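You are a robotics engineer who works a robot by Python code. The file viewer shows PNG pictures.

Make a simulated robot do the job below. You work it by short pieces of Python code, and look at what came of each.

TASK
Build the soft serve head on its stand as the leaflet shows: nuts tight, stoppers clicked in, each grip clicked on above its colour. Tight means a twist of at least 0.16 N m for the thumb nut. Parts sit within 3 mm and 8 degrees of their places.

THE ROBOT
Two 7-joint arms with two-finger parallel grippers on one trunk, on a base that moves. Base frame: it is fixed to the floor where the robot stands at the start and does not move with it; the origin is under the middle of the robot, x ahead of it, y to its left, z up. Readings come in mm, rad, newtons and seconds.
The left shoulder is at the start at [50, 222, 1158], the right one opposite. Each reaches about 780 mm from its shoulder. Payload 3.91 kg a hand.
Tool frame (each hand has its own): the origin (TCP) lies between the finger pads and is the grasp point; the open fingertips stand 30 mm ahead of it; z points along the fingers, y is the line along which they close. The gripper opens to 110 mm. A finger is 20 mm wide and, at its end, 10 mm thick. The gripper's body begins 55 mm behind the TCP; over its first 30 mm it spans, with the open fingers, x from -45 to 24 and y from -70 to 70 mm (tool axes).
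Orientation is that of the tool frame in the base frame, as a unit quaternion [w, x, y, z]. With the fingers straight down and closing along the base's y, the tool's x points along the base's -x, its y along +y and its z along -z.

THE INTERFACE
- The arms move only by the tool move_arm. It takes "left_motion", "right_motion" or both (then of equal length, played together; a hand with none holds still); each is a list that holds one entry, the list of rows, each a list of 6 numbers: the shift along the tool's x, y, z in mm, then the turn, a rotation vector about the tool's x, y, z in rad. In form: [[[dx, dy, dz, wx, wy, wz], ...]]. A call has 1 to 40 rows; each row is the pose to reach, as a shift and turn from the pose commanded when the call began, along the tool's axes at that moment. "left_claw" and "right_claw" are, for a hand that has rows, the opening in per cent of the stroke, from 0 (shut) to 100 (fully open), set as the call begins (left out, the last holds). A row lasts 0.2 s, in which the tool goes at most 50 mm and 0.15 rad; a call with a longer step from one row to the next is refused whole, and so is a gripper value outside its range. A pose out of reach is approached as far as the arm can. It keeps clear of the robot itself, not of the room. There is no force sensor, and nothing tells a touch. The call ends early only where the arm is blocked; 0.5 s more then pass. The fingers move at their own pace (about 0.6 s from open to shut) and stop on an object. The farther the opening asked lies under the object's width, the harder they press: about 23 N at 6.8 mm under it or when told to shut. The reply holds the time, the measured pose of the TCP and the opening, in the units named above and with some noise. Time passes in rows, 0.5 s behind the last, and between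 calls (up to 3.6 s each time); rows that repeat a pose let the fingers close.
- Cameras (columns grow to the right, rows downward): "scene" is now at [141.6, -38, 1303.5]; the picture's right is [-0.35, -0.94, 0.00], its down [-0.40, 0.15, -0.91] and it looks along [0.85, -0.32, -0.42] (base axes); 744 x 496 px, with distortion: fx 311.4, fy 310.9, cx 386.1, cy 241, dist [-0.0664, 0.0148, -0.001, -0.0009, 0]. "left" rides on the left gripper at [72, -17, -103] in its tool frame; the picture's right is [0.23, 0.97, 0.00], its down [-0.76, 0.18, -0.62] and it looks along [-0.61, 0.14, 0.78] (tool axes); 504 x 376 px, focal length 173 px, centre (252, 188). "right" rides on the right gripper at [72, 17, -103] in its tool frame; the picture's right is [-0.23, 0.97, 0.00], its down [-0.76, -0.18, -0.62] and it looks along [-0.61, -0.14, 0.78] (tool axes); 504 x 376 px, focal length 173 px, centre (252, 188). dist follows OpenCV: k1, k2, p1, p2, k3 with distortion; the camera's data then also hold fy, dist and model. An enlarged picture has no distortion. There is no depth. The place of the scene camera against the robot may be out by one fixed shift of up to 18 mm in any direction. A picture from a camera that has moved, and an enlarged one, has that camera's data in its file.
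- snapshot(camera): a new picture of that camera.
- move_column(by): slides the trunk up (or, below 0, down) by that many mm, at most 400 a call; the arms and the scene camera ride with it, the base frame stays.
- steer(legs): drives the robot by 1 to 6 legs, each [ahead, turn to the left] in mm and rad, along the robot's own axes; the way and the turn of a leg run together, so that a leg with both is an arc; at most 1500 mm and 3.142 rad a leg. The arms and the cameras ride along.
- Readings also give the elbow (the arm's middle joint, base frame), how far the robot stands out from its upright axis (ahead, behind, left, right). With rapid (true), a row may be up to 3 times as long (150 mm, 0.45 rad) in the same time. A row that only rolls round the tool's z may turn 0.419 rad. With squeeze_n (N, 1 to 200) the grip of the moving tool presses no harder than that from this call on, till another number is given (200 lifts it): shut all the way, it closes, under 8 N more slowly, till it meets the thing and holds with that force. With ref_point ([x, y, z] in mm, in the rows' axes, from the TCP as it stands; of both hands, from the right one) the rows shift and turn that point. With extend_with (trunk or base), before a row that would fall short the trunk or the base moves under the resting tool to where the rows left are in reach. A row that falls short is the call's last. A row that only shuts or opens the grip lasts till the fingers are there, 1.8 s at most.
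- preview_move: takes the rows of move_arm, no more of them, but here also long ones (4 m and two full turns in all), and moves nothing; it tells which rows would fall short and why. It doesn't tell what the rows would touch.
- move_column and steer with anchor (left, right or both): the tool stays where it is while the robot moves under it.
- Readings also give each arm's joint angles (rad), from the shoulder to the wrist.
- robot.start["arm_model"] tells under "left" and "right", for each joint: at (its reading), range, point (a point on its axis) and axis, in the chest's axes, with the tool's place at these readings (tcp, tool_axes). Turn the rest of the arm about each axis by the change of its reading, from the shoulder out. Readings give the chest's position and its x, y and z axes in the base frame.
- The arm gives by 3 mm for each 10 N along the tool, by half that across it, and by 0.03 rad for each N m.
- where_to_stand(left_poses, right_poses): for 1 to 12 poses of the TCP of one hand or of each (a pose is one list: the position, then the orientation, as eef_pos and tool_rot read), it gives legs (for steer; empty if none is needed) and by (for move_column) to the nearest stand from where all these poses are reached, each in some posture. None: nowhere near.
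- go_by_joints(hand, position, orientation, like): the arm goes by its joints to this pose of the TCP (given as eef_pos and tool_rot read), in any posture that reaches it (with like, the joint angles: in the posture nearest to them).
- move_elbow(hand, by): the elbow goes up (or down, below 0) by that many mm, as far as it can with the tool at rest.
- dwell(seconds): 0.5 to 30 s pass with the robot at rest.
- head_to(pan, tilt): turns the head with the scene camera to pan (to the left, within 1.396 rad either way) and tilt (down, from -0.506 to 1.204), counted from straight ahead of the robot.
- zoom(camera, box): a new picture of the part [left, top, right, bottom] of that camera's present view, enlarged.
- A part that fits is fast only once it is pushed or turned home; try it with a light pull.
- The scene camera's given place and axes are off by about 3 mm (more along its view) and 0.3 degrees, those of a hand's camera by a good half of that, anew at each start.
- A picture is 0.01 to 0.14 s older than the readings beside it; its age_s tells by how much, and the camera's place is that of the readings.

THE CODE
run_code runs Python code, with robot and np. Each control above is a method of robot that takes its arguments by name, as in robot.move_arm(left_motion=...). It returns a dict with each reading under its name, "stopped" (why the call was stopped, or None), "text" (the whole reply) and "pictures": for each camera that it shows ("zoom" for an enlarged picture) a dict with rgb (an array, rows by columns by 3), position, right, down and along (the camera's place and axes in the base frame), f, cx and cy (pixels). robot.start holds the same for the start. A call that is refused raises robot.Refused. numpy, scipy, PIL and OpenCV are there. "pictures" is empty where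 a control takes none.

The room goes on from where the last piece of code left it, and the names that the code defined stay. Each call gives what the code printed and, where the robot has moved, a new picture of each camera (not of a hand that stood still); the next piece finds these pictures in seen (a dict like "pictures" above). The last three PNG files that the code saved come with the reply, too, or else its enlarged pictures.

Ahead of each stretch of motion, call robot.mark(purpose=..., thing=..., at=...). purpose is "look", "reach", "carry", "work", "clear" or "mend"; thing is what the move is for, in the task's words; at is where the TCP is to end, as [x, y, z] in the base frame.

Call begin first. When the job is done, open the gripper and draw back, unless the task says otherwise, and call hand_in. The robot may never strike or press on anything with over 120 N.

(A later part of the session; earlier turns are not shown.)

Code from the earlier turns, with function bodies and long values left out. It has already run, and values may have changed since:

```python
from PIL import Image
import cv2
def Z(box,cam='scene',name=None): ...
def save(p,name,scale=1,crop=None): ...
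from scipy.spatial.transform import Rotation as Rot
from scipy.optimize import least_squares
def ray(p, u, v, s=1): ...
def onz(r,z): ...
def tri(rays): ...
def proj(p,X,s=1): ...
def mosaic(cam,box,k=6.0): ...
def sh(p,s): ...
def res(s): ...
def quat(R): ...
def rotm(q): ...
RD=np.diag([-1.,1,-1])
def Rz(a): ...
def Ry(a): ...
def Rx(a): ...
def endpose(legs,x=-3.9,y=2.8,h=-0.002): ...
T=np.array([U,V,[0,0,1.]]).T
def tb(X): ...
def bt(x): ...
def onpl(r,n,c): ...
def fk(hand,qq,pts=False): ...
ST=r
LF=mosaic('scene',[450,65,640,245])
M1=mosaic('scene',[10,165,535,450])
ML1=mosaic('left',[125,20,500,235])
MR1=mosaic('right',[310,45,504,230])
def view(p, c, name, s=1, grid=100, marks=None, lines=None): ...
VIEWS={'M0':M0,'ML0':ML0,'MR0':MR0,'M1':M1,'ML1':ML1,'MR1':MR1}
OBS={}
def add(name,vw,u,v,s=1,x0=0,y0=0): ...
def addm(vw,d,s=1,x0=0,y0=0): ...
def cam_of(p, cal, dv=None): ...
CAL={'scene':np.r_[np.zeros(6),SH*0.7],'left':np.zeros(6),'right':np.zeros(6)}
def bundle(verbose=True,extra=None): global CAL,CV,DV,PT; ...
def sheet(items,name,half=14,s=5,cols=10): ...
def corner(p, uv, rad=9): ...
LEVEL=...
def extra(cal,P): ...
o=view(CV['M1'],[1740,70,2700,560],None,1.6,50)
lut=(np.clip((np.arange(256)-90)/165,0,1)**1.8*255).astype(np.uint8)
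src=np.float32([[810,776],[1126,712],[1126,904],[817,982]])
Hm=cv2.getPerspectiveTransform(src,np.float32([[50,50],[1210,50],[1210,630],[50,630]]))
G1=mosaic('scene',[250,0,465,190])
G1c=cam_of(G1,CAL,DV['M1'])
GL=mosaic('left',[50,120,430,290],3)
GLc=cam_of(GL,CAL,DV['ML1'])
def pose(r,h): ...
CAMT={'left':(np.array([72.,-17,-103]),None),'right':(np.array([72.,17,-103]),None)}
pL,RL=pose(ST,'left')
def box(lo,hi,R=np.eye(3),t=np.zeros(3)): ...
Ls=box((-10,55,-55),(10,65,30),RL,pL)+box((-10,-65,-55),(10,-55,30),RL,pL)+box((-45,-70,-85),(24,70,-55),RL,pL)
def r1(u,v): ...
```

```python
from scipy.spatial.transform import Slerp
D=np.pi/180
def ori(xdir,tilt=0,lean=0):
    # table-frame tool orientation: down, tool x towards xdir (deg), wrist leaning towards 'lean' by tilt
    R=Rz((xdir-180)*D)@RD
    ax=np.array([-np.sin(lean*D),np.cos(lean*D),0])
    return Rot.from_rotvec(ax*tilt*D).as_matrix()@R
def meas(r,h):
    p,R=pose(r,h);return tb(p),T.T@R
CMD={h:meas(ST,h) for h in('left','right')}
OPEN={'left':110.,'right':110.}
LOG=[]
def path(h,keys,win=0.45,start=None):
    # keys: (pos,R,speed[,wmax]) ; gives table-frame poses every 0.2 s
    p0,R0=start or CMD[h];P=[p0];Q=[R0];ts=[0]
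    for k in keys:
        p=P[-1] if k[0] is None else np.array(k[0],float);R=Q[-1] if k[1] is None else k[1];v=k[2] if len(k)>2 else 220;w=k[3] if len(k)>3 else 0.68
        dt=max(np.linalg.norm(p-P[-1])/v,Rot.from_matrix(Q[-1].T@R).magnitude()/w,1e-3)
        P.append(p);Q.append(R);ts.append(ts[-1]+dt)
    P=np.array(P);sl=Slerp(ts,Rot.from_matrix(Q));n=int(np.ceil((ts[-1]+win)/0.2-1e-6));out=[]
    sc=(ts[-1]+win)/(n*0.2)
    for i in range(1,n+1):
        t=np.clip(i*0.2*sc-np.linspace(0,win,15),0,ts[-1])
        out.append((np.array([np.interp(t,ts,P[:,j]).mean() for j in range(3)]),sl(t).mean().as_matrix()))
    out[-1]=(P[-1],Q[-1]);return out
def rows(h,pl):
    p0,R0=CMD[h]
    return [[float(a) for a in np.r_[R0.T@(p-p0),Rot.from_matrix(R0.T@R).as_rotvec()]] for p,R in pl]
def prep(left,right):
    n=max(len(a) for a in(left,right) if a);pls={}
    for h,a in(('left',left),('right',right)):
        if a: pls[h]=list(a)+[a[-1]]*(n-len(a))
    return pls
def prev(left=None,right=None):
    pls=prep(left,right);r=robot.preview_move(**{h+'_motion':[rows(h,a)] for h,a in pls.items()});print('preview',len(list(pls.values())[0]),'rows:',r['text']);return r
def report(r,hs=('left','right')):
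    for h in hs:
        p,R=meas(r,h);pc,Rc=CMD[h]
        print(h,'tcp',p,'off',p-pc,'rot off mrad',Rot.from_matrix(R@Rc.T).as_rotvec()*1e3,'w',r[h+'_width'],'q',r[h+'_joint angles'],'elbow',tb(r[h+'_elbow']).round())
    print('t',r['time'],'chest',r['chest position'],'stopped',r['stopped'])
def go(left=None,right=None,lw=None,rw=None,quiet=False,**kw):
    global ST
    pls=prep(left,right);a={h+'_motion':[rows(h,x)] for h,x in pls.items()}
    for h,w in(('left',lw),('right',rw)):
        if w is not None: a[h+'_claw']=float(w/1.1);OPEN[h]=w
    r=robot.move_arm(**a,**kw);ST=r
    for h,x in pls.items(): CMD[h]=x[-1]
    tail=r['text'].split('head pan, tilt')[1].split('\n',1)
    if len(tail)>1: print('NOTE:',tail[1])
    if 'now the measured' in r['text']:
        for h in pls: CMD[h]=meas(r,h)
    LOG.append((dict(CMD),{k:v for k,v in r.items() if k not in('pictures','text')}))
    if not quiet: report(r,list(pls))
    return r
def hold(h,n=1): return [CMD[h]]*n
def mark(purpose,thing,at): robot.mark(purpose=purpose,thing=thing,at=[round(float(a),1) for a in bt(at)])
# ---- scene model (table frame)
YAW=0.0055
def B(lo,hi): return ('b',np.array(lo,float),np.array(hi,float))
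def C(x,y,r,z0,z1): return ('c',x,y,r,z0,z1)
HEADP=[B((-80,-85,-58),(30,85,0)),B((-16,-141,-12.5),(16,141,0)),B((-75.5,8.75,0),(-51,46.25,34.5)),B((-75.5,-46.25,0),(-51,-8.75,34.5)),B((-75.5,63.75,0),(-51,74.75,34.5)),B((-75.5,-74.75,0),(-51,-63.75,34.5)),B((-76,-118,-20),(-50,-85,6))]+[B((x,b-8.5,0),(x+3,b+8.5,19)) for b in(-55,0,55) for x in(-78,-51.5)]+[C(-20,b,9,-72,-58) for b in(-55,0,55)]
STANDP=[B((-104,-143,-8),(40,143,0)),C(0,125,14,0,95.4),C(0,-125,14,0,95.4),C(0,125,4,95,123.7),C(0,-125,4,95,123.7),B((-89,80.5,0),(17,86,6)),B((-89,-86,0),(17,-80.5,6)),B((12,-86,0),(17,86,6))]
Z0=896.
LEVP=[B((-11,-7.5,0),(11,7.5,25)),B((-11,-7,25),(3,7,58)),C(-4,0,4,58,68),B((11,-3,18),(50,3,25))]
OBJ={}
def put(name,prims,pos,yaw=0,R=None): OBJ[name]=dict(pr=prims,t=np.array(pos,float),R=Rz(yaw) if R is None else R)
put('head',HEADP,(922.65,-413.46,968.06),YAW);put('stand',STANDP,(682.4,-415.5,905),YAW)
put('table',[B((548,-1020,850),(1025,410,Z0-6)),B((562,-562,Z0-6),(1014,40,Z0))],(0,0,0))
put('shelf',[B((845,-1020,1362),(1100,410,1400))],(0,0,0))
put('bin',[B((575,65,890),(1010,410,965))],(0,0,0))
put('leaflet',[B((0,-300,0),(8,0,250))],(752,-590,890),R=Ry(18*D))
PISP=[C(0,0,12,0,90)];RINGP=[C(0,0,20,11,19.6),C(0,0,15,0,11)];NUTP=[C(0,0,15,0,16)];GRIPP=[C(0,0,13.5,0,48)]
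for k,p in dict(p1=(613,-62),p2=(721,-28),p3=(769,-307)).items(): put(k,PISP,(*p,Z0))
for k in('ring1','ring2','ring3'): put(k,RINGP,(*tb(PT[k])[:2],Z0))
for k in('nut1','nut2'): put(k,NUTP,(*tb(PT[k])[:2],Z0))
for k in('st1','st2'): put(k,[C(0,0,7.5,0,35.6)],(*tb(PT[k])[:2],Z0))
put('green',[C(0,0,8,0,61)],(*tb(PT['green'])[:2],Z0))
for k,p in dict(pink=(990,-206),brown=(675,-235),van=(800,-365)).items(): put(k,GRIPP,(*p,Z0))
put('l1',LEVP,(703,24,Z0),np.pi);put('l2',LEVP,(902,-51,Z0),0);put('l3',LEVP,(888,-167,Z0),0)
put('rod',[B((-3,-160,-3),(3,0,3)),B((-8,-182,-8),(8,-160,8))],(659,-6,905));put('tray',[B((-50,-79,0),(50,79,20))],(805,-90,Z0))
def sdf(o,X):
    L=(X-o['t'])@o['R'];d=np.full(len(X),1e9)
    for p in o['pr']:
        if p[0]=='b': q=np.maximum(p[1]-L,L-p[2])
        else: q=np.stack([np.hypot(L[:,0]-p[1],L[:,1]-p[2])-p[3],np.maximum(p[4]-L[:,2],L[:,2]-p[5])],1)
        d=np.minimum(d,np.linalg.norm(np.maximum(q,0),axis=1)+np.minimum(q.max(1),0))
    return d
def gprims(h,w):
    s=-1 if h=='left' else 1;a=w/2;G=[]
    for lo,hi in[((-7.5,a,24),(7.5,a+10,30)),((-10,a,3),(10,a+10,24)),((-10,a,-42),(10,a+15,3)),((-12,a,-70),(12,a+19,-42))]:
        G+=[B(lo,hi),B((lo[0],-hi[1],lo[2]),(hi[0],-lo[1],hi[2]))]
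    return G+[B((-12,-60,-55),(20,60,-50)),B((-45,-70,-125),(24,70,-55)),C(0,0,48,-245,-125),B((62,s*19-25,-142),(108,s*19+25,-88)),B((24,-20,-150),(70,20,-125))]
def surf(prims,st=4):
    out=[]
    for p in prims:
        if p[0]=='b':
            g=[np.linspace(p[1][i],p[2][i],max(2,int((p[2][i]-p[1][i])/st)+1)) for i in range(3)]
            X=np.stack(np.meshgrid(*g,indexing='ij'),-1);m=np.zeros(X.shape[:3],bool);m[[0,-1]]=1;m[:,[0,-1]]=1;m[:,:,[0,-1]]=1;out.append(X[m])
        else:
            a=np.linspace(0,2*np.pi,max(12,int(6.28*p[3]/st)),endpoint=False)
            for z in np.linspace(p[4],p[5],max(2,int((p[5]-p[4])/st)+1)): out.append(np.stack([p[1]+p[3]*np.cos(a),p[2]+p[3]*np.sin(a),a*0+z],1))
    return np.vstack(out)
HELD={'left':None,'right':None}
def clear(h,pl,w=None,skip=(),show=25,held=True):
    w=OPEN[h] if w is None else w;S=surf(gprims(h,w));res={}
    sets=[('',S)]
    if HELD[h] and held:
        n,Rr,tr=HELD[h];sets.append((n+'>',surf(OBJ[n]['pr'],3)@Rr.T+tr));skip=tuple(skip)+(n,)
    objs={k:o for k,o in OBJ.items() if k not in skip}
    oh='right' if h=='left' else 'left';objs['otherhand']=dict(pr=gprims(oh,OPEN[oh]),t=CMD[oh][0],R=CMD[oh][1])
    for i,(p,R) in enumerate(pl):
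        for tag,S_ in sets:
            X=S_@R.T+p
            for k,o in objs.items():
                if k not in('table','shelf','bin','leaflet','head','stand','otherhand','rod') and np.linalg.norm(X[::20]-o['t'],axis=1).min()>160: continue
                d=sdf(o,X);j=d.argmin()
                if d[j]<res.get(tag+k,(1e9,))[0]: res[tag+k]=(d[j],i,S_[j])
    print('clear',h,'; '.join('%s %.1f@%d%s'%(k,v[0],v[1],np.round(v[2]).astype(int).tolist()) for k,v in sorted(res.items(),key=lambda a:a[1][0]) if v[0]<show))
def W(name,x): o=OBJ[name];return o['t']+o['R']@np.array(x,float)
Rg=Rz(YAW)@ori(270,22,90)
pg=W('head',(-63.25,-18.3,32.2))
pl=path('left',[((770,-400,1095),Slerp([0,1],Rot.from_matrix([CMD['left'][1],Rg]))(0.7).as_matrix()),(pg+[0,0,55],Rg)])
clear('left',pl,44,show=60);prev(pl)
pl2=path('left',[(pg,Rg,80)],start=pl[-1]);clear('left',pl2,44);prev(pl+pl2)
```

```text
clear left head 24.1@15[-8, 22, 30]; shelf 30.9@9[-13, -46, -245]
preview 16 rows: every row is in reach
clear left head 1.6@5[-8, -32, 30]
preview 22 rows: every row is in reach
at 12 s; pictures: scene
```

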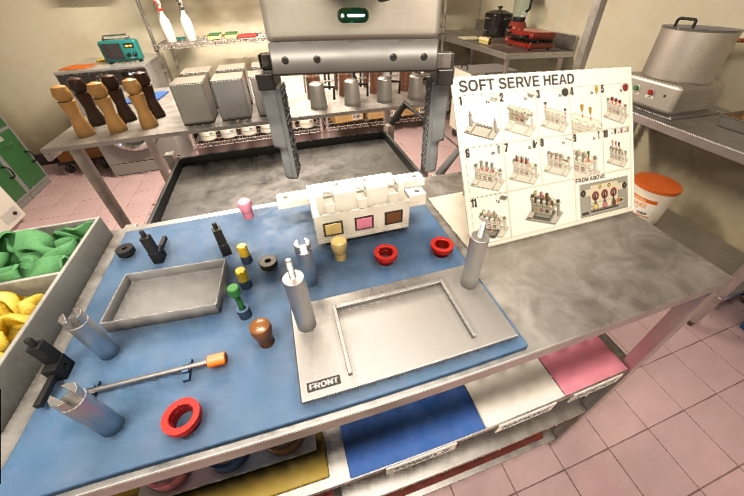

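```python
mark('reach','soft serve head',pg)
r=go(pl,lw=44)
def grab(cam,box,name=None,k=6.0):
    p=mosaic(cam,box,k);p['head']=-0.348;p['st']={h:meas(ST,h) for h in('left','right')};p['cmd']=dict(CMD);p['w']={h:ST[h+'_width'] for h in('left','right')}
    if name: VIEWS[name]=p
    return p
def tcam(p,dv=None):
    # calibrated camera in the table frame
    q=cam_of(p,CAL,dv)
    for k in('position','right','down','along'): q[k]=tb(q[k])
    return q
def around(cam,X,m=8):
    # box of the present view round table-frame points
    s=robot.snapshot(camera=cam)['pictures'][cam];s=dict(s);s['cam']=cam
    uv=proj(tcam(s),np.atleast_2d(X));H_,W_=s['rgb'].shape[:2]
    return [max(0,uv[:,0].min()-m),max(0,uv[:,1].min()-m),min(W_,uv[:,0].max()+m),min(H_,uv[:,1].max()+m)]
def wire(prims,R,t):
    L=[]
    for p in prims:
        if p[0]=='b': L+=box(p[1],p[2],R,t)
        else:
            a=np.linspace(0,2*np.pi,37)
            for z in(p[4],p[5]): L.append(np.stack([p[1]+p[3]*np.cos(a),p[2]+p[3]*np.sin(a),a*0+z],1)@R.T+t)
    return L
def owire(n): o=OBJ[n];return wire(o['pr'],o['R'],o['t'])
def full(p): return [0,0,p['rgb'].shape[1],p['rgb'].shape[0]]
ML2=grab('left',[60,10,420,260],'ML2',4)
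view(tcam(ML2),full(ML2),'a.png',1,lines=owire('head'))
```

```text
left tcp [ 858.08 -432.38 1053.9 ] off [-1.42 -0.27 -1.36] rot off mrad [-1.08 -0.19 -0.56] w 44.4 q [1.721, -0.002, -1.635, 0.585, -1.166, 1.384, -0.782] elbow [ 642. -168. 1200.]
t 16.0 chest [220.1, -330.3, 1158.4] stopped None
at 16 s; pictures: scene, left, a.png
```

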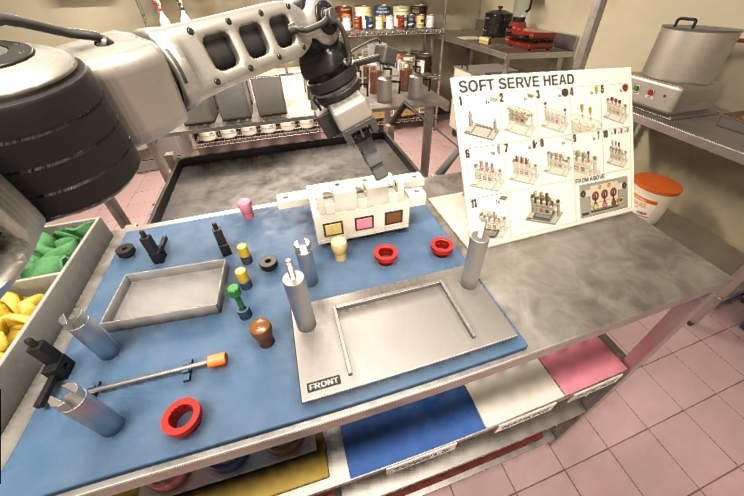

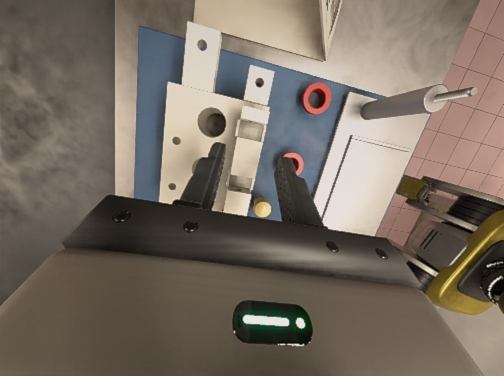

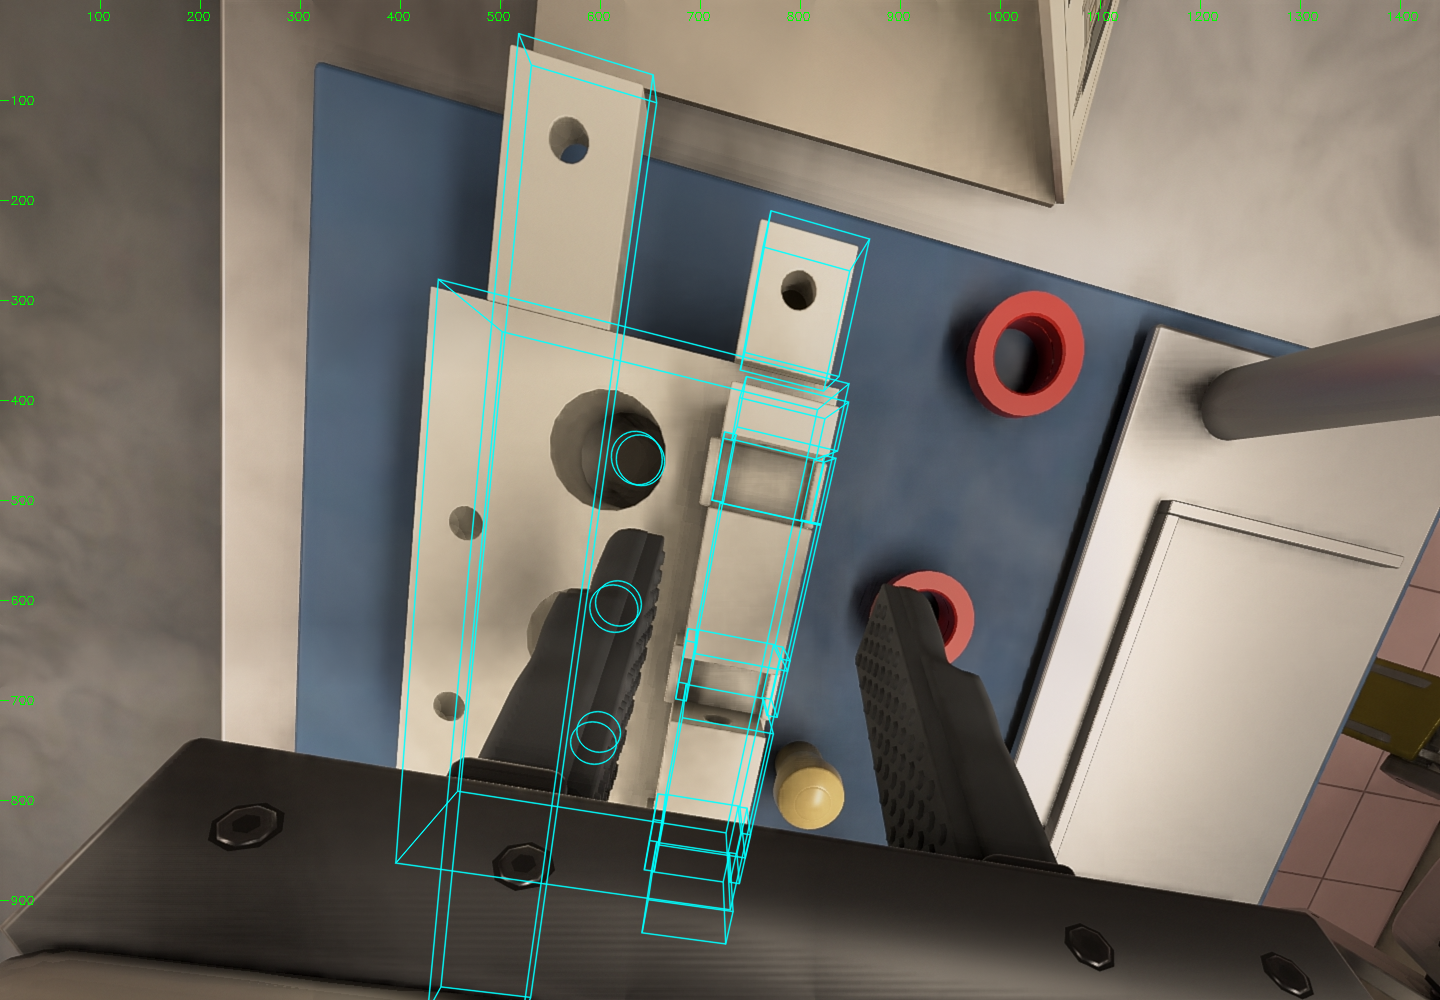

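```python
ML2b=grab('left',[400,60,504,130],None,4)
addm('M1',dict(earR=(1378,70),s1=(633,148),s2=(901,106),hBR=(1149,34),earRB=(1422,25),bossBR=(1441,169),bossFR=(1494,235)),1.6,1740,70)
addm('ML1',dict(bossFR=(336,1061),bossBR=(351,1112),gBR=(384,607),gFR=(301,209),van=(787,932)))
addm('M1',dict(gBR=(1050,660),gFR=(1241,966),van=(492,440)),0.9,1600)
addm('ML2',dict(earR=(569,140),pinhole=(799,290),s2=(466,523),s1=(449,706),ring3=(1030,354),hBR=(431,287),earRB=(511,45),bossBR=(762,220),bossFR=(859,247),gBR=(1165,500),gFR=(1404,555),van=(812,798)))
LEVEL+=[(['earL','earR','s1','s2','hBR','earRB'],.15),(['pinhole','bossBR','bossFR'],.15),(['gBR','gFR'],.2)]
ks=['earR','s1','s2','hBR','earRB','bossBR','bossFR','gBR','gFR','van']
sheet([(k+' '+w,VIEWS[w],OBS[k][w]) for k in ks for w in OBS[k]]+[('pinhole',ML2,OBS['pinhole']['ML2'])],'a.png',half=24,s=3,cols=9)
view(ML2b,full(ML2b),'b.png',2,50)
```

```text
at 16 s; pictures: a.png, b.png
```

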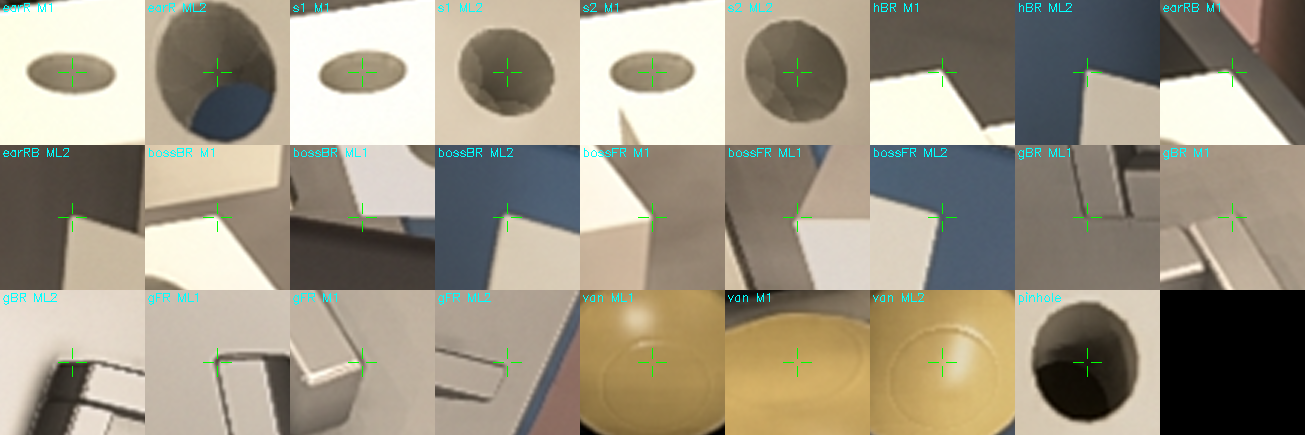

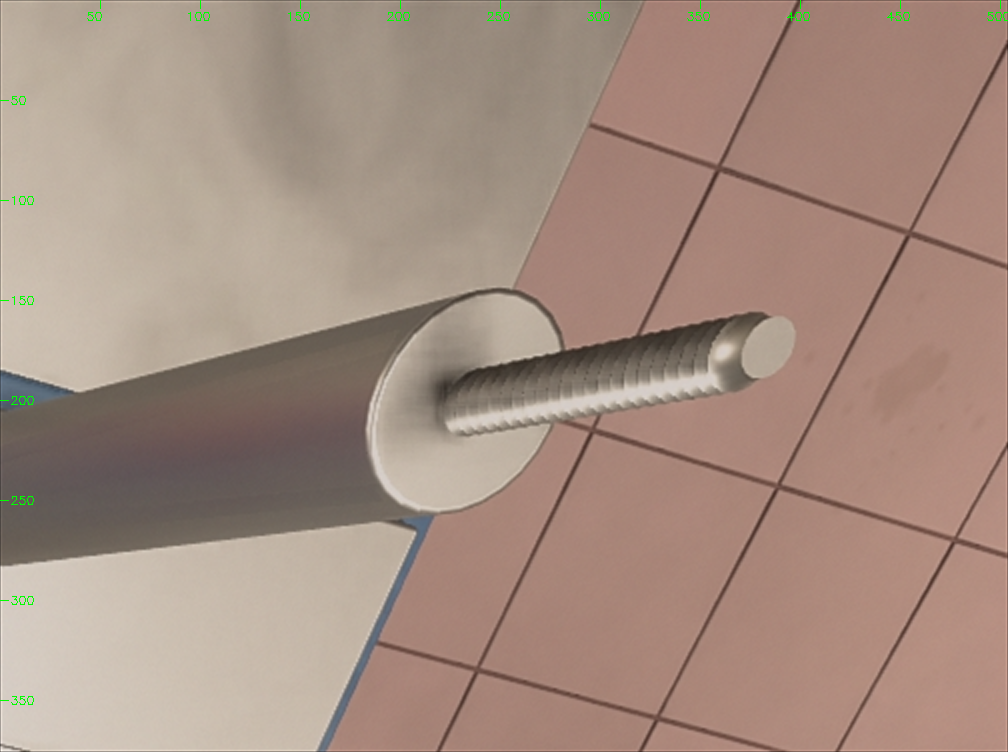

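```python
def conv(pa_,uv,pb_): return (np.array(uv,float)-[pa_['cx'],pa_['cy']])*pb_['f']/pa_['f']+[pb_['cx'],pb_['cy']]
OBS['studR']['ML2']=conv(ML2b,(768.5/2-.25,347.5/2-.25),ML2)
for k,w,d in [('earR','ML2',(-.5,-.3)),('earR','M1',(-.3,.3)),('pinhole','ML2',(-.7,-.3)),('van','ML1',(1.3,7.5)),('van','ML2',(1.3,4.3)),('van','M1',(.7,-1.5)),('gBR','ML2',(-4,-.5)),('bossFR','ML1',(-1,.7)),('hBR','M1',(0,-.5)),('earRB','M1',(-.3,-.7)),('bossBR','M1',(0,-.5)),('bossBR','ML2',(-.3,-1))]: OBS[k][w]=OBS[k][w]+d
bundle(extra=extra)
```

```text
scene [ -5.38   2.93  10.87  -2.01 -11.32  -2.59   2.65   9.71   0.37] sd [2.18 2.09 2.36 1.28 1.09 1.05 2.01 2.19 2.69]
left [0.86 0.45 0.1  0.18 0.12 0.3 ] sd [0.58 0.82 1.32 1.35 0.92 0.98]
right [ 0.75 -0.91  0.59  0.93  1.62  0.52] sd [0.89 1.06 1.39 1.69 1.61 1.38]
M0 [ 0.62 -0.59 -0.13  0.12 -0.07 -0.01]
ML0 [-0.34  0.22  0.24  0.01 -0.04 -0.14]
MR0 [-0.12  0.58 -0.14  0.31  0.13  0.28]
M1 [-0.37  0.78  0.13 -0.03  0.07  0.2 ]
ML1 [ 0.45 -0.44 -0.46  0.15 -0.05 -0.11]
MR1 [-0.09 -0.48  0.05 -0.27 -0.01 -0.26]
ML2 [-0.15 -0.08  0.31 -0.06 -0.04  0.29]
lab1 [ 597.71 -278.71  904.24] 
lab2 [ 598.09 -318.53  904.25] 
lab3 [ 586.24 -318.71  904.26] 
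lab4 [ 585.88 -278.81  904.2 ] 
ring1 [ 593.82 -142.83  913.79] 
studL [ 681.93 -288.99 1027.84] 
h1 [ 862.85 -339.29  992.59] 
h2 [ 862.42 -367.86  991.96] 
rodtip [658.95  -4.04 904.16] ML1(-0.8,-1.5)
earL [ 921.97 -286.82  967.14] 
nut1 [ 823.41 -240.56  911.14] 
green [ 730.38 -203.96  956.05] M0(2.1,0.3) M1(-1.7,0.5)
lev3top [ 884.51 -165.32  963.34] 
lev2top [898.49 -49.03 963.33] ML1(-1.5,0.5)
st1 [ 850.95 -202.65  930.7 ] 
st2 [ 791.22 -203.31  930.54] 
studR [ 683.58 -539.16 1027.87] 
pinhole [ 860.75 -516.98  973.17] 
bTL [ 843.31 -450.68  951.17] 
bTR [ 843.31 -484.94  951.18] 
bBR [ 843.05 -484.79  922.89] 
bBL [ 842.64 -450.65  922.85] 
pTL [ 842.9  -395.7   951.17] 
pTR [ 842.93 -429.76  951.2 ] 
pBR [ 842.47 -429.72  922.87] 
pBL [ 842.42 -395.59  922.87] 
ring2 [ 781.83 -433.5   914.7 ] M0(0.2,1.6)
ring3 [ 772.17 -533.44  914.29] 
lev1hole [703.87  18.26 906.23] 
yTL [ 842.35 -340.59  951.19] 
yTR [ 842.7  -374.54  951.16] 
yBR [ 842.24 -374.59  922.87] 
yBL [ 841.98 -340.62  922.89] 
nut2 [935.2   14.45 911.13] 
lev2hole [902.13 -57.38 907.74] 
earR [ 923.88 -536.93  967.14] 
s1 [ 938.91 -384.27  967.14] 
s2 [ 939.18 -439.33  967.14] 
hBR [ 953.37 -496.57  967.15] 
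earRB [ 939.55 -552.53  967.16] 
bossBR [ 873.56 -530.13  973.21] 
bossFR [ 847.71 -530.28  973.21] 
gBR [ 700.01 -499.46  910.65] ML2(8.3,-0.6)
gFR [ 594.32 -500.7   910.99] ML2(-2.2,-0.3)
van [ 813.38 -361.34  937.53] ML1(-1.7,0.3)
at 16 s; pictures: none, as the robot has not moved
```

```python
OBS['gBR']['ML2']=OBS['gBR']['ML2']+(8.3,0)
bundle(False,extra)
def upd():
    global YAW
    a,b=tb(PT['studL']),tb(PT['studR']);YAW=np.arctan2(b[0]-a[0],a[1]-b[1]);put('stand',STANDP,(a+b)/2-[0,0,123.7],YAW);print('stand',OBJ['stand']['t'],YAW,np.linalg.norm(a-b))
upd()
a,b=tb(PT['earL']),tb(PT['earR']);yh=np.arctan2(b[0]-a[0],a[1]-b[1]);put('head',HEADP,(a+b)/2,yh);print(OBJ['head']['t'],yh)
def tcp_from_cam(p,dv=None):
    h=p['cam'];R=p['st'][h][1];x=tb(p['position']+(dv[:3] if dv is not None else 0))-R@CAMT[h][0];return x
print(tcp_from_cam(ML2,DV['ML2'])-CMD['left'][0])
OFF={'left':np.array([-1.0,-0.2,-0.8]),'right':np.zeros(3)}
Rg=Rz(yh)@ori(270,22,90);pg=W('head',(-63.25,-18.3,32.6))
pl=path('left',[(pg-OFF['left'],Rg,80)])
r=go(pl)
mark('reach','soft serve head',pg)
r=go(hold('left',1),lw=0)
ML3=grab('left',[130,0,380,260],None,4)
view(tcam(ML3),full(ML3),'a.png',1,lines=owire('head'))
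```

```text
stand [ 682.72 -414.11  904.15] 0.006675493898271986 250.1828480205583
[ 922.95 -411.92  967.08] 0.007907201689309194
[-1.82 -0.45 -1.05]
left tcp [ 860.31 -430.25 1000.8 ] off [-0.53  0.27  0.32] rot off mrad [ 0.41 -1.47 -2.72] w 44.4 q [1.632, 0.023, -1.658, 0.63, -1.197, 1.292, -0.791] elbow [ 647. -165. 1173.]
t 17.7 chest [220.1, -330.2, 1158.4] stopped None
left tcp [ 860.23 -430.36 1001.3 ] off [-0.62  0.15  0.82] rot off mrad [ 0.41 -1.47 -2.72] w 26.0 q [1.634, 0.023, -1.658, 0.63, -1.197, 1.293, -0.791] elbow [ 647. -165. 1173.]
t 18.3 chest [220.1, -330.3, 1158.4] stopped None
at 18 s; pictures: scene, left, a.png
```

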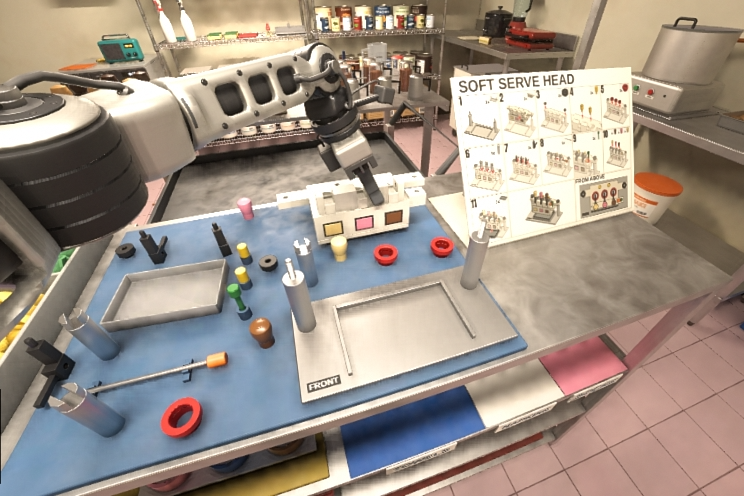

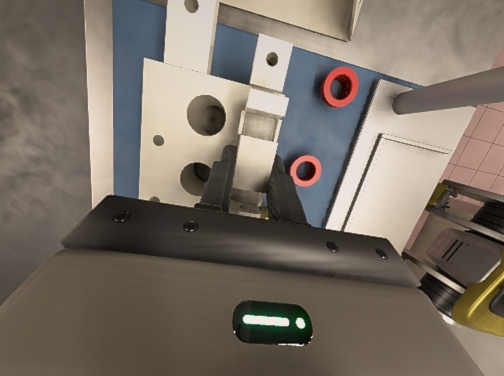

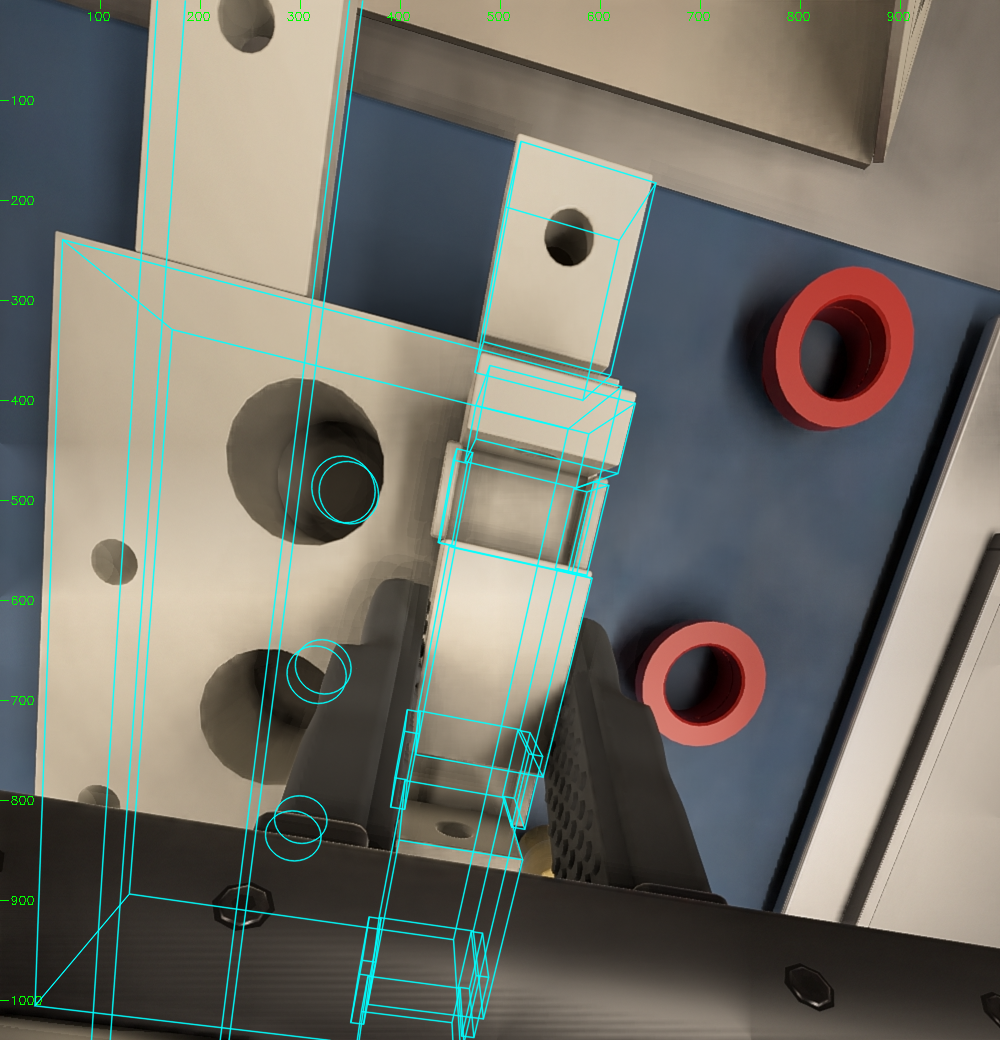

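```python
def attach(h,n,use_meas=False):
    p,R=CMD[h];p=p+OFF[h];o=OBJ[n];HELD[h]=(n,R.T@o['R'],R.T@(o['t']-p))
def sync(h):
    n,Rr,tr=HELD[h];p,R=CMD[h];OBJ[n]['R']=R@Rr;OBJ[n]['t']=p+OFF[h]+R@tr
attach('left','head')
mark('carry','soft serve head',W('stand',(-63.25,-18.3,140.5)))
r=go(path('left',[(CMD['left'][0]+[0,0,25],None,60)]))
sync('left')
ML4=grab('left',[130,0,380,260],None,4)
a=np.hstack([ML3['rgb'][::2,::2],ML4['rgb'][::2,::2]]);Image.fromarray(a).save('a.png')
```

```text
left tcp [ 860.86 -430.58 1025.  ] off [ 0.02 -0.06 -0.48] rot off mrad [-2.81  4.4  -0.99] w 26.2 q [1.67, 0.016, -1.639, 0.609, -1.183, 1.339, -0.789] elbow [ 647. -168. 1186.]
t 19.7 chest [222.0, -330.2, 1158.7] stopped None
at 20 s; pictures: scene, left, a.png
```

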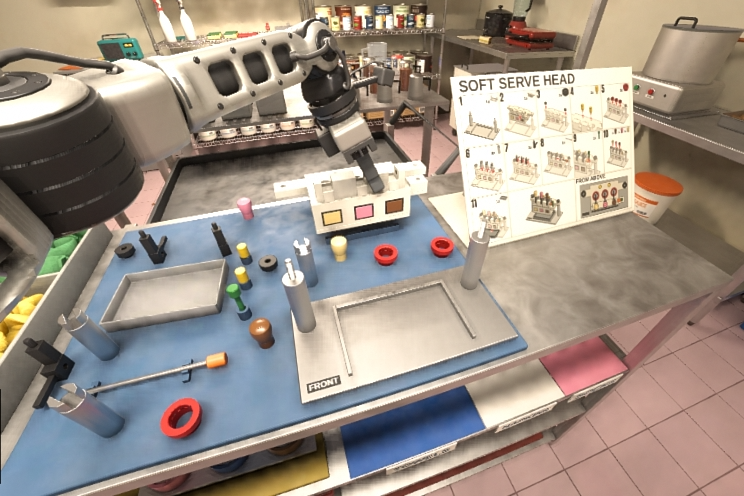

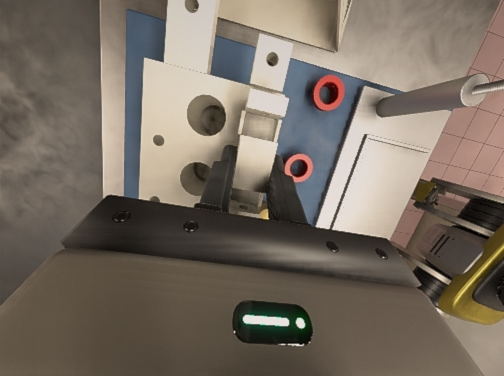

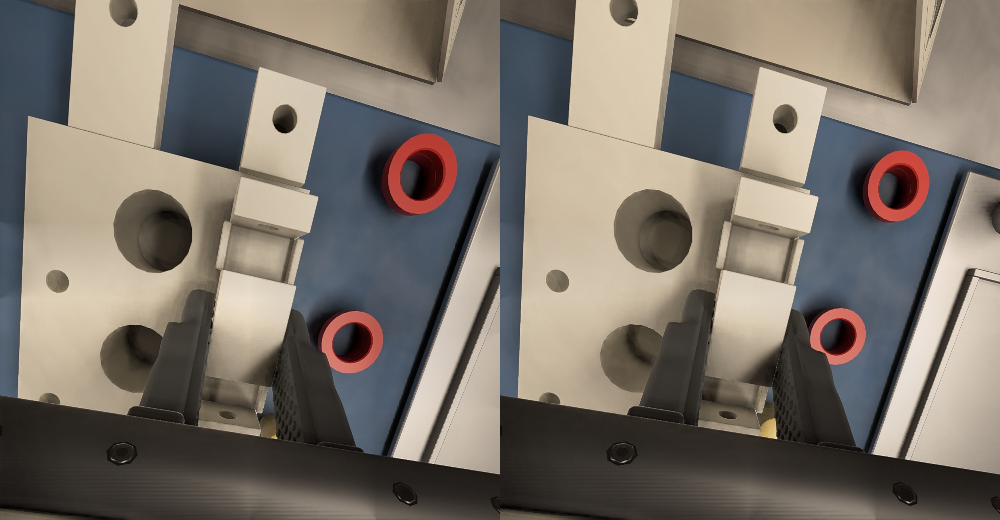

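```python
def toolfor(h,pos,R):
    # commanded tool pose that puts the held part at pos,R
    n,Rr,tr=HELD[h];Rt=R@Rr.T;return np.array(pos,float)-Rt@tr-OFF[h],Rt
Rc=Rot.from_rotvec([0.003,-0.005,0]).as_matrix()@Rz(YAW)
p1,R1_=toolfor('left',W('stand',(0,0,123.7+12.5+7)),Rc)
c=CMD['left'][0]
pl=path('left',[((c[0]-8,c[1],p1[2]+8),None,150),((p1[0]+15,p1[1],p1[2]+8),R1_,190),(p1,R1_,80)])
clear('left',pl);prev(pl)
r=go(pl);sync('left')
M2=grab('scene',[265,170,535,400],'M2')
view(tcam(M2,DV['M1']),full(M2),'a.png',0.9,lines=owire('head')[:8]+owire('stand')[4:12])
```

```text
clear left head>stand 7.4@11[86, -60, 83]; head>p3 14.9@5[-130, -5, 45]
preview 12 rows: every row is in reach
left tcp [ 620.41 -432.51 1081.8 ] off [-0.02  0.22  1.42] rot off mrad [0.63 1.25 0.5 ] w 26.2 q [1.953, 0.314, -1.648, 1.829, -1.271, 1.148, 0.154] elbow [ 639.  -75. 1263.]
t 22.5 chest [221.5, -330.3, 1159.1] stopped None
at 22 s; pictures: scene, left, a.png
```

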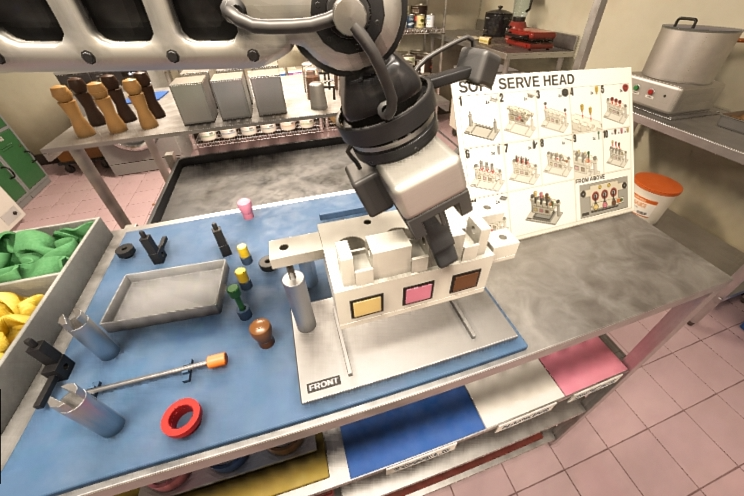

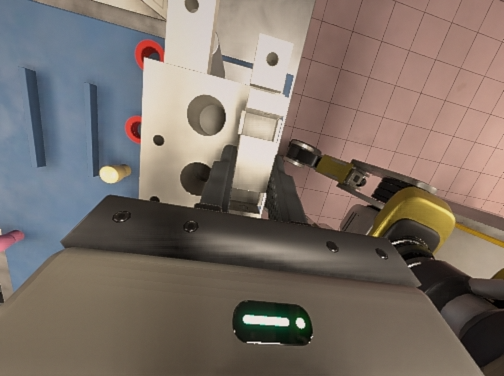

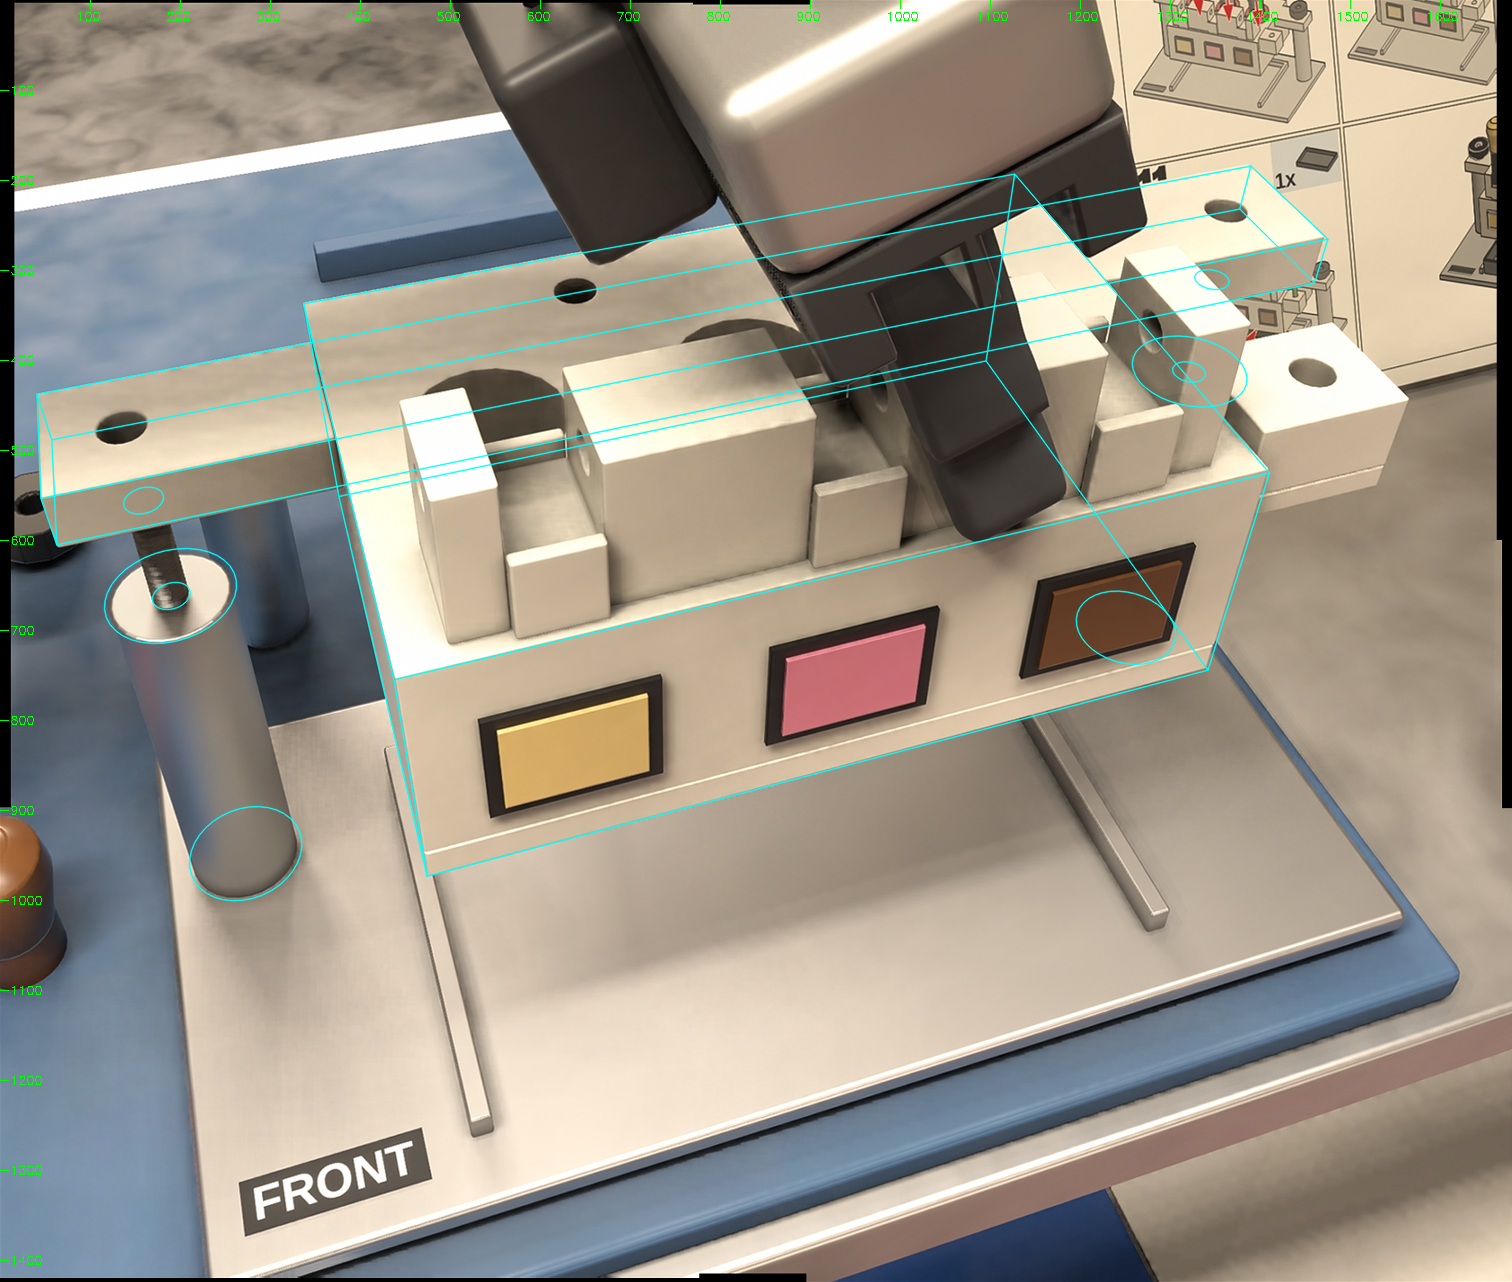

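```python
def gray(p): return cv2.cvtColor(p['rgb'],cv2.COLOR_RGB2GRAY)
def nudge(q,dv):
    q=dict(q);q['position']=q['position']+dv[:3];R=Rot.from_rotvec(dv[3:]).as_matrix()
    for k in('right','down','along'): q[k]=R@q[k]
    return q
def register(p,ref,zpl=902,excl=None,verbose=True):
    # ref: calibrated table-frame camera from nearly the same place; gives p as a calibrated table-frame camera
    q=dict(p)
    for k in('position','right','down','along'): q[k]=ref[k]
    s=p['f']/ref['f'];M=np.array([[s,0,p['cx']-s*ref['cx']],[0,s,p['cy']-s*ref['cy']]])
    g1=gray(p);g0=cv2.warpAffine(gray(ref),M,g1.shape[::-1],flags=cv2.INTER_CUBIC)
    m=cv2.erode(((g0>0)&(g1>0)).astype(np.uint8),np.ones((41,41),np.uint8),borderValue=0)
    c=cv2.goodFeaturesToTrack(g0,500,0.01,14,mask=m);
    n0=lambda g:cv2.normalize(g.astype(np.float32)-cv2.GaussianBlur(g.astype(np.float32),(0,0),8),None,0,255,cv2.NORM_MINMAX)
    X=[];Y=[]
    for u,v in c[:,0].astype(int):
        t=g0[v-9:v+10,u-9:u+10];w=g1[v-19:v+20,u-19:u+20]
        if t.shape!=(19,19) or w.shape!=(39,39): continue
        r=cv2.matchTemplate(w,t,cv2.TM_CCOEFF_NORMED);j,i=np.unravel_index(r.argmax(),r.shape)
        if r.max()<0.93 or min(i,j)<1 or max(i,j)>19: continue
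        hx=r[j,i-1]-2*r[j,i]+r[j,i+1];hy=r[j-1,i]-2*r[j,i]+r[j+1,i];hxy=(r[j+1,i+1]+r[j-1,i-1]-r[j+1,i-1]-r[j-1,i+1])/4
        Hh=np.array([[hx,hxy],[hxy,hy]])
        if np.linalg.eigvalsh(Hh).max()>-0.012: continue
        d=-np.linalg.solve(Hh,[(r[j,i+1]-r[j,i-1])/2,(r[j+1,i]-r[j-1,i])/2])
        if np.abs(d).max()>1: continue
        x=onz(ray(q,u,v),zpl)
        if not(520<x[0]<1030): continue
        X.append(x);Y.append((u+i-10+d[0],v+j-10+d[1]))
    X=np.array(X);Y=np.array(Y)
    if len(X)<5: print('register: few points',len(X));return q
    f=least_squares(lambda dv:np.r_[(proj(nudge(q,dv),X)-Y).ravel()/0.4,dv[:3]/1.0,dv[3:]/0.001],np.zeros(6),loss='cauchy',x_scale=[1,1,1,1e-3,1e-3,1e-3])
    e=proj(nudge(q,f.x),X)-Y
    if verbose: print('register n',len(X),'median shift',np.median(Y-proj(q,X),0),'dv',f.x*[1,1,1,1e3,1e3,1e3],'med err',np.median(np.abs(e)))
    return nudge(q,f.x)
VIEWS.pop('M2')
REF=tcam(M1,DV['M1'])
M2c=register(M2,REF)
# head features in the head's own frame
o0=( (tb(PT['earL'])+tb(PT['earR']))/2, Rz(yh) )
HF={k:o0[1].T@(tb(PT[k])-o0[0]) for k in['earL','earR','s1','s2','pinhole','hBR','earRB','bossBR','bossFR']+[c+e for c in'ypb' for e in('TL','TR','BL','BR')]}
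for k,v in HF.items(): print(k,v)
MR2=grab('right',[330,60,504,230],None,6)
MR2c=tcam(MR2,DV['MR1'])
view(MR2c,full(MR2),'a.png',1.2,lines=owire('head')[:8]+owire('stand')[4:12])
```

```text
register n 97 median shift [-0.24  2.81] dv [ 0.05 -0.13  0.63  0.11 -0.74 -0.01] med err 0.07982185564708288
earL [  0.   125.08   0.  ]
earR [   0.   -125.08   -0.  ]
s1 [16.25 27.5  -0.01]
s2 [ 16.08 -27.57  -0.01]
pinhole [ -63.01 -104.63    6.03]
hBR [ 29.82 -84.95   0.01]
earRB [  15.55 -140.81    0.02]
bossBR [ -50.29 -117.88    6.08]
bossFR [ -76.15 -117.82    6.08]
yTL [-80.09  71.92 -15.9 ]
yTR [-80.01  37.98 -15.93]
yBL [-80.46  71.9  -44.2 ]
yBR [-80.47  37.92 -44.22]
pTL [-79.97  16.82 -15.92]
pTR [-80.21 -17.25 -15.89]
pBL [-80.46  16.93 -44.22]
pBR [-80.67 -17.2  -44.21]
bTL [-79.99 -38.16 -15.92]
bTR [-80.26 -72.42 -15.91]
bBL [-80.67 -38.13 -44.23]
bBR [-80.52 -72.28 -44.2 ]
at 22 s; pictures: a.png
```

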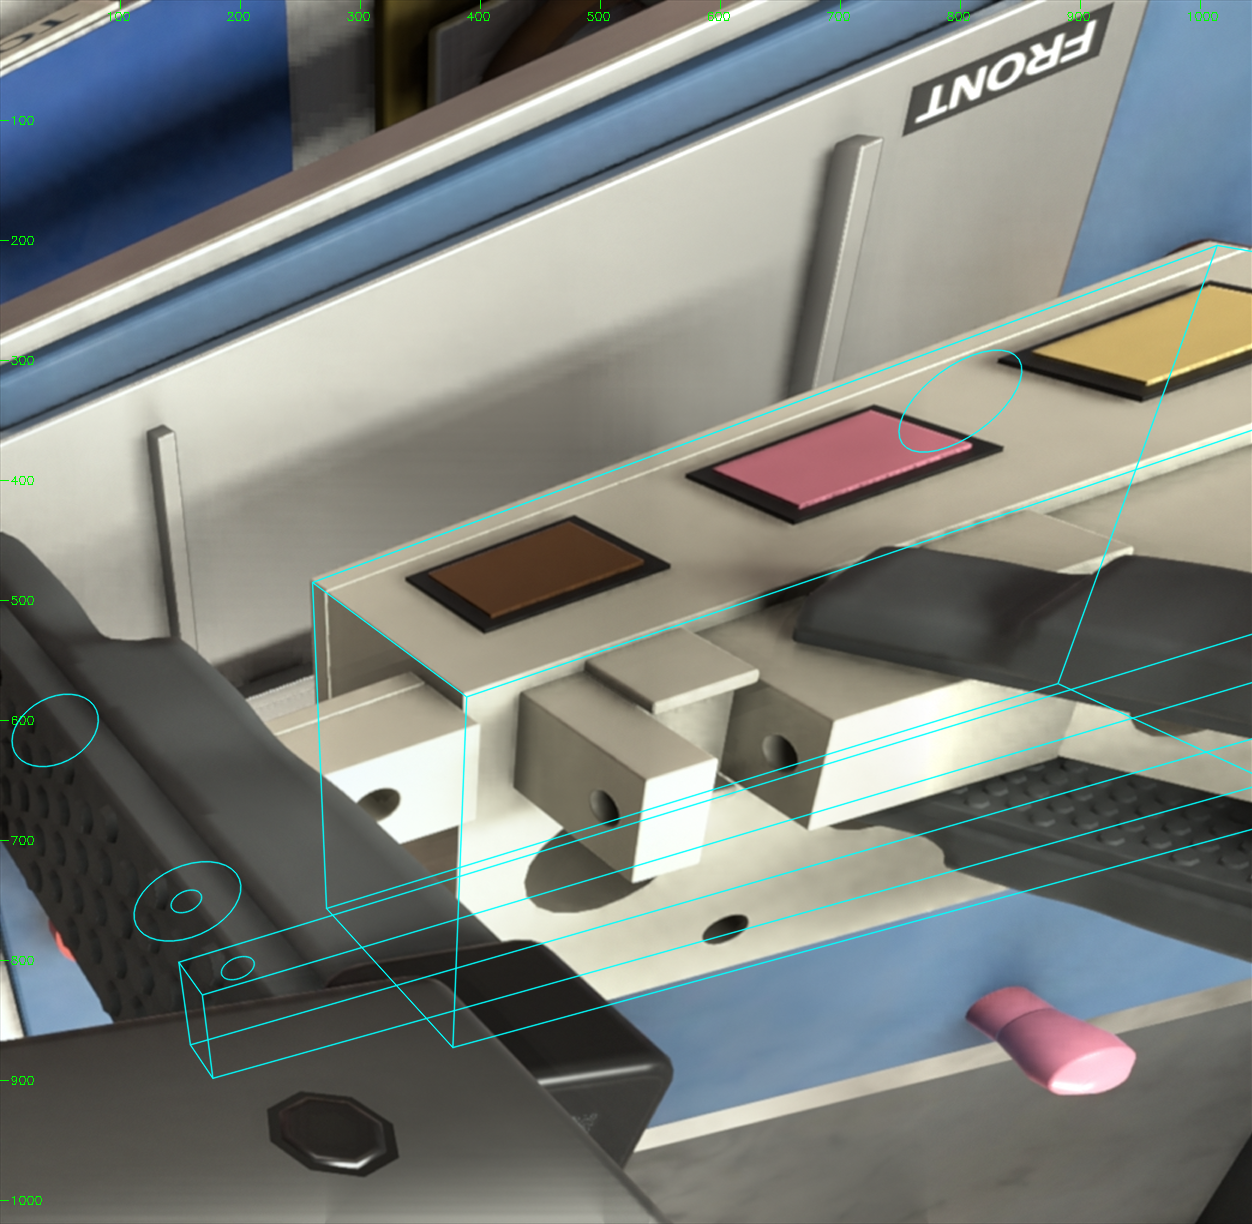

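```python
def px(d,s=1,x0=0,y0=0): return {k:np.array([(u+.5)/s-.5+x0,(v+.5)/s-.5+y0]) for k,(u,v) in d.items()}
def refine(p,d):
    for k in d:
        if k[1:] in('TL','TR','BL','BR') and k[0] in'ypb':
            n=corner(p,d[k])
            if np.linalg.norm(n-d[k])<3.5: d[k]=n
    return d
def pnp(obs,F,t0,R0,prior=(3,0.03)):
    def res(x):
        R=Rot.from_rotvec(x[3:]).as_matrix()@R0;r=[x[:3]/prior[0],x[3:]/prior[1]]
        for c,d,sg in obs:
            ks=list(d);r.append(((proj(c,np.array([F[k] for k in ks])@R.T+t0+x[:3])-np.array([d[k] for k in ks]))/sg).ravel())
        return np.concatenate(r)
    f=least_squares(res,np.zeros(6),loss='soft_l1',x_scale=[1,1,1,.01,.01,.01]);print('pnp rms',np.sqrt(np.mean(f.fun[6:]**2)).round(2),'max',np.abs(f.fun[6:]).max().round(1),'sd',np.sqrt(np.diag(np.linalg.inv(f.jac.T@f.jac)))*[1,1,1,1e3,1e3,1e3])
    return t0+f.x[:3],Rot.from_rotvec(f.x[3:]).as_matrix()@R0
d1=refine(M2,px(dict(earL=(121,427),earR=(1225,210),s1=(575,290),pinhole=(1312,372),bossBR=(1334,323),bossFR=(1408,398),yTL=(478,718),yTR=(662,674),yBR=(663,772),yBL=(490,817),pTL=(769,647),pTR=(939,605),pBR=(926,704),pBL=(765,745),bTL=(1038,580),bTR=(1195,543),bBR=(1173,638),bBL=(1020,678)),0.9))
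d2=refine(MR2,px(dict(bTR=(484,632),bTL=(670,566),bBL=(574,515),bBR=(405,578),pTR=(793,523),pTL=(1003,449),pBL=(874,404),pBR=(685,476),yTR=(1142,402),yBR=(997,361),s2=(725,929),pinhole=(379,803)),1.2))
MR2c=register(MR2,tcam(MR1,DV['MR1']))
for ob in([(M2c,d1,1)],[(M2c,d1,1),(MR2c,d2,1)]):
    t,R=pnp(ob,HF,OBJ['head']['t'],OBJ['head']['R'])
    print(t,Rot.from_matrix(R).as_rotvec()*1e3,'L',t+R@[0,125.08,-12.5]-tb(PT['studL']),'R',t+R@[0,-125.08,-12.5]-tb(PT['studR']))
```

```text
register n 52 median shift [ 0.16 -0.45] dv [ 0.61 -0.35 -0.93  1.42 -0.27  0.01] med err 0.07958174985736832
pnp rms 1.31 max 5.2 sd [0.18 0.1  0.25 1.74 3.05 1.34]
[ 682.91 -413.93 1047.56] [ 2.83 -1.93 10.77] L [-0.3   0.21  7.58] R [0.73 0.24 6.85]
pnp rms 1.44 max 4.6 sd [0.1  0.08 0.18 1.4  2.26 1.21]
[ 682.85 -413.96 1047.49] [ 0.73 -1.38  8.93] L [-0.13  0.15  7.24] R [0.43 0.18 7.03]
at 22 s; pictures: none, as the robot has not moved
```

```python
OBJ['head']['t'],OBJ['head']['R']=t,R;attach('left','head')
Rc=Rz(YAW)
p1,R1_=toolfor('left',W('stand',(0,0,123.7+12.5+3)),Rc)
p2,_=toolfor('left',W('stand',(0,0,123.7+12.5-7)),Rc)
r=go(path('left',[(p1,R1_,25),(p2,None,25)]))
```

```text
left tcp [ 621.37 -433.59 1067.2 ] off [ 1.07 -0.87  0.86] rot off mrad [1.17 2.64 2.22] w 26.2 q [1.932, 0.311, -1.67, 1.836, -1.295, 1.122, 0.157] elbow [ 637.  -76. 1259.]
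t 24.4 chest [221.5, -330.3, 1158.3] stopped None
at 24 s; pictures: scene, left
```

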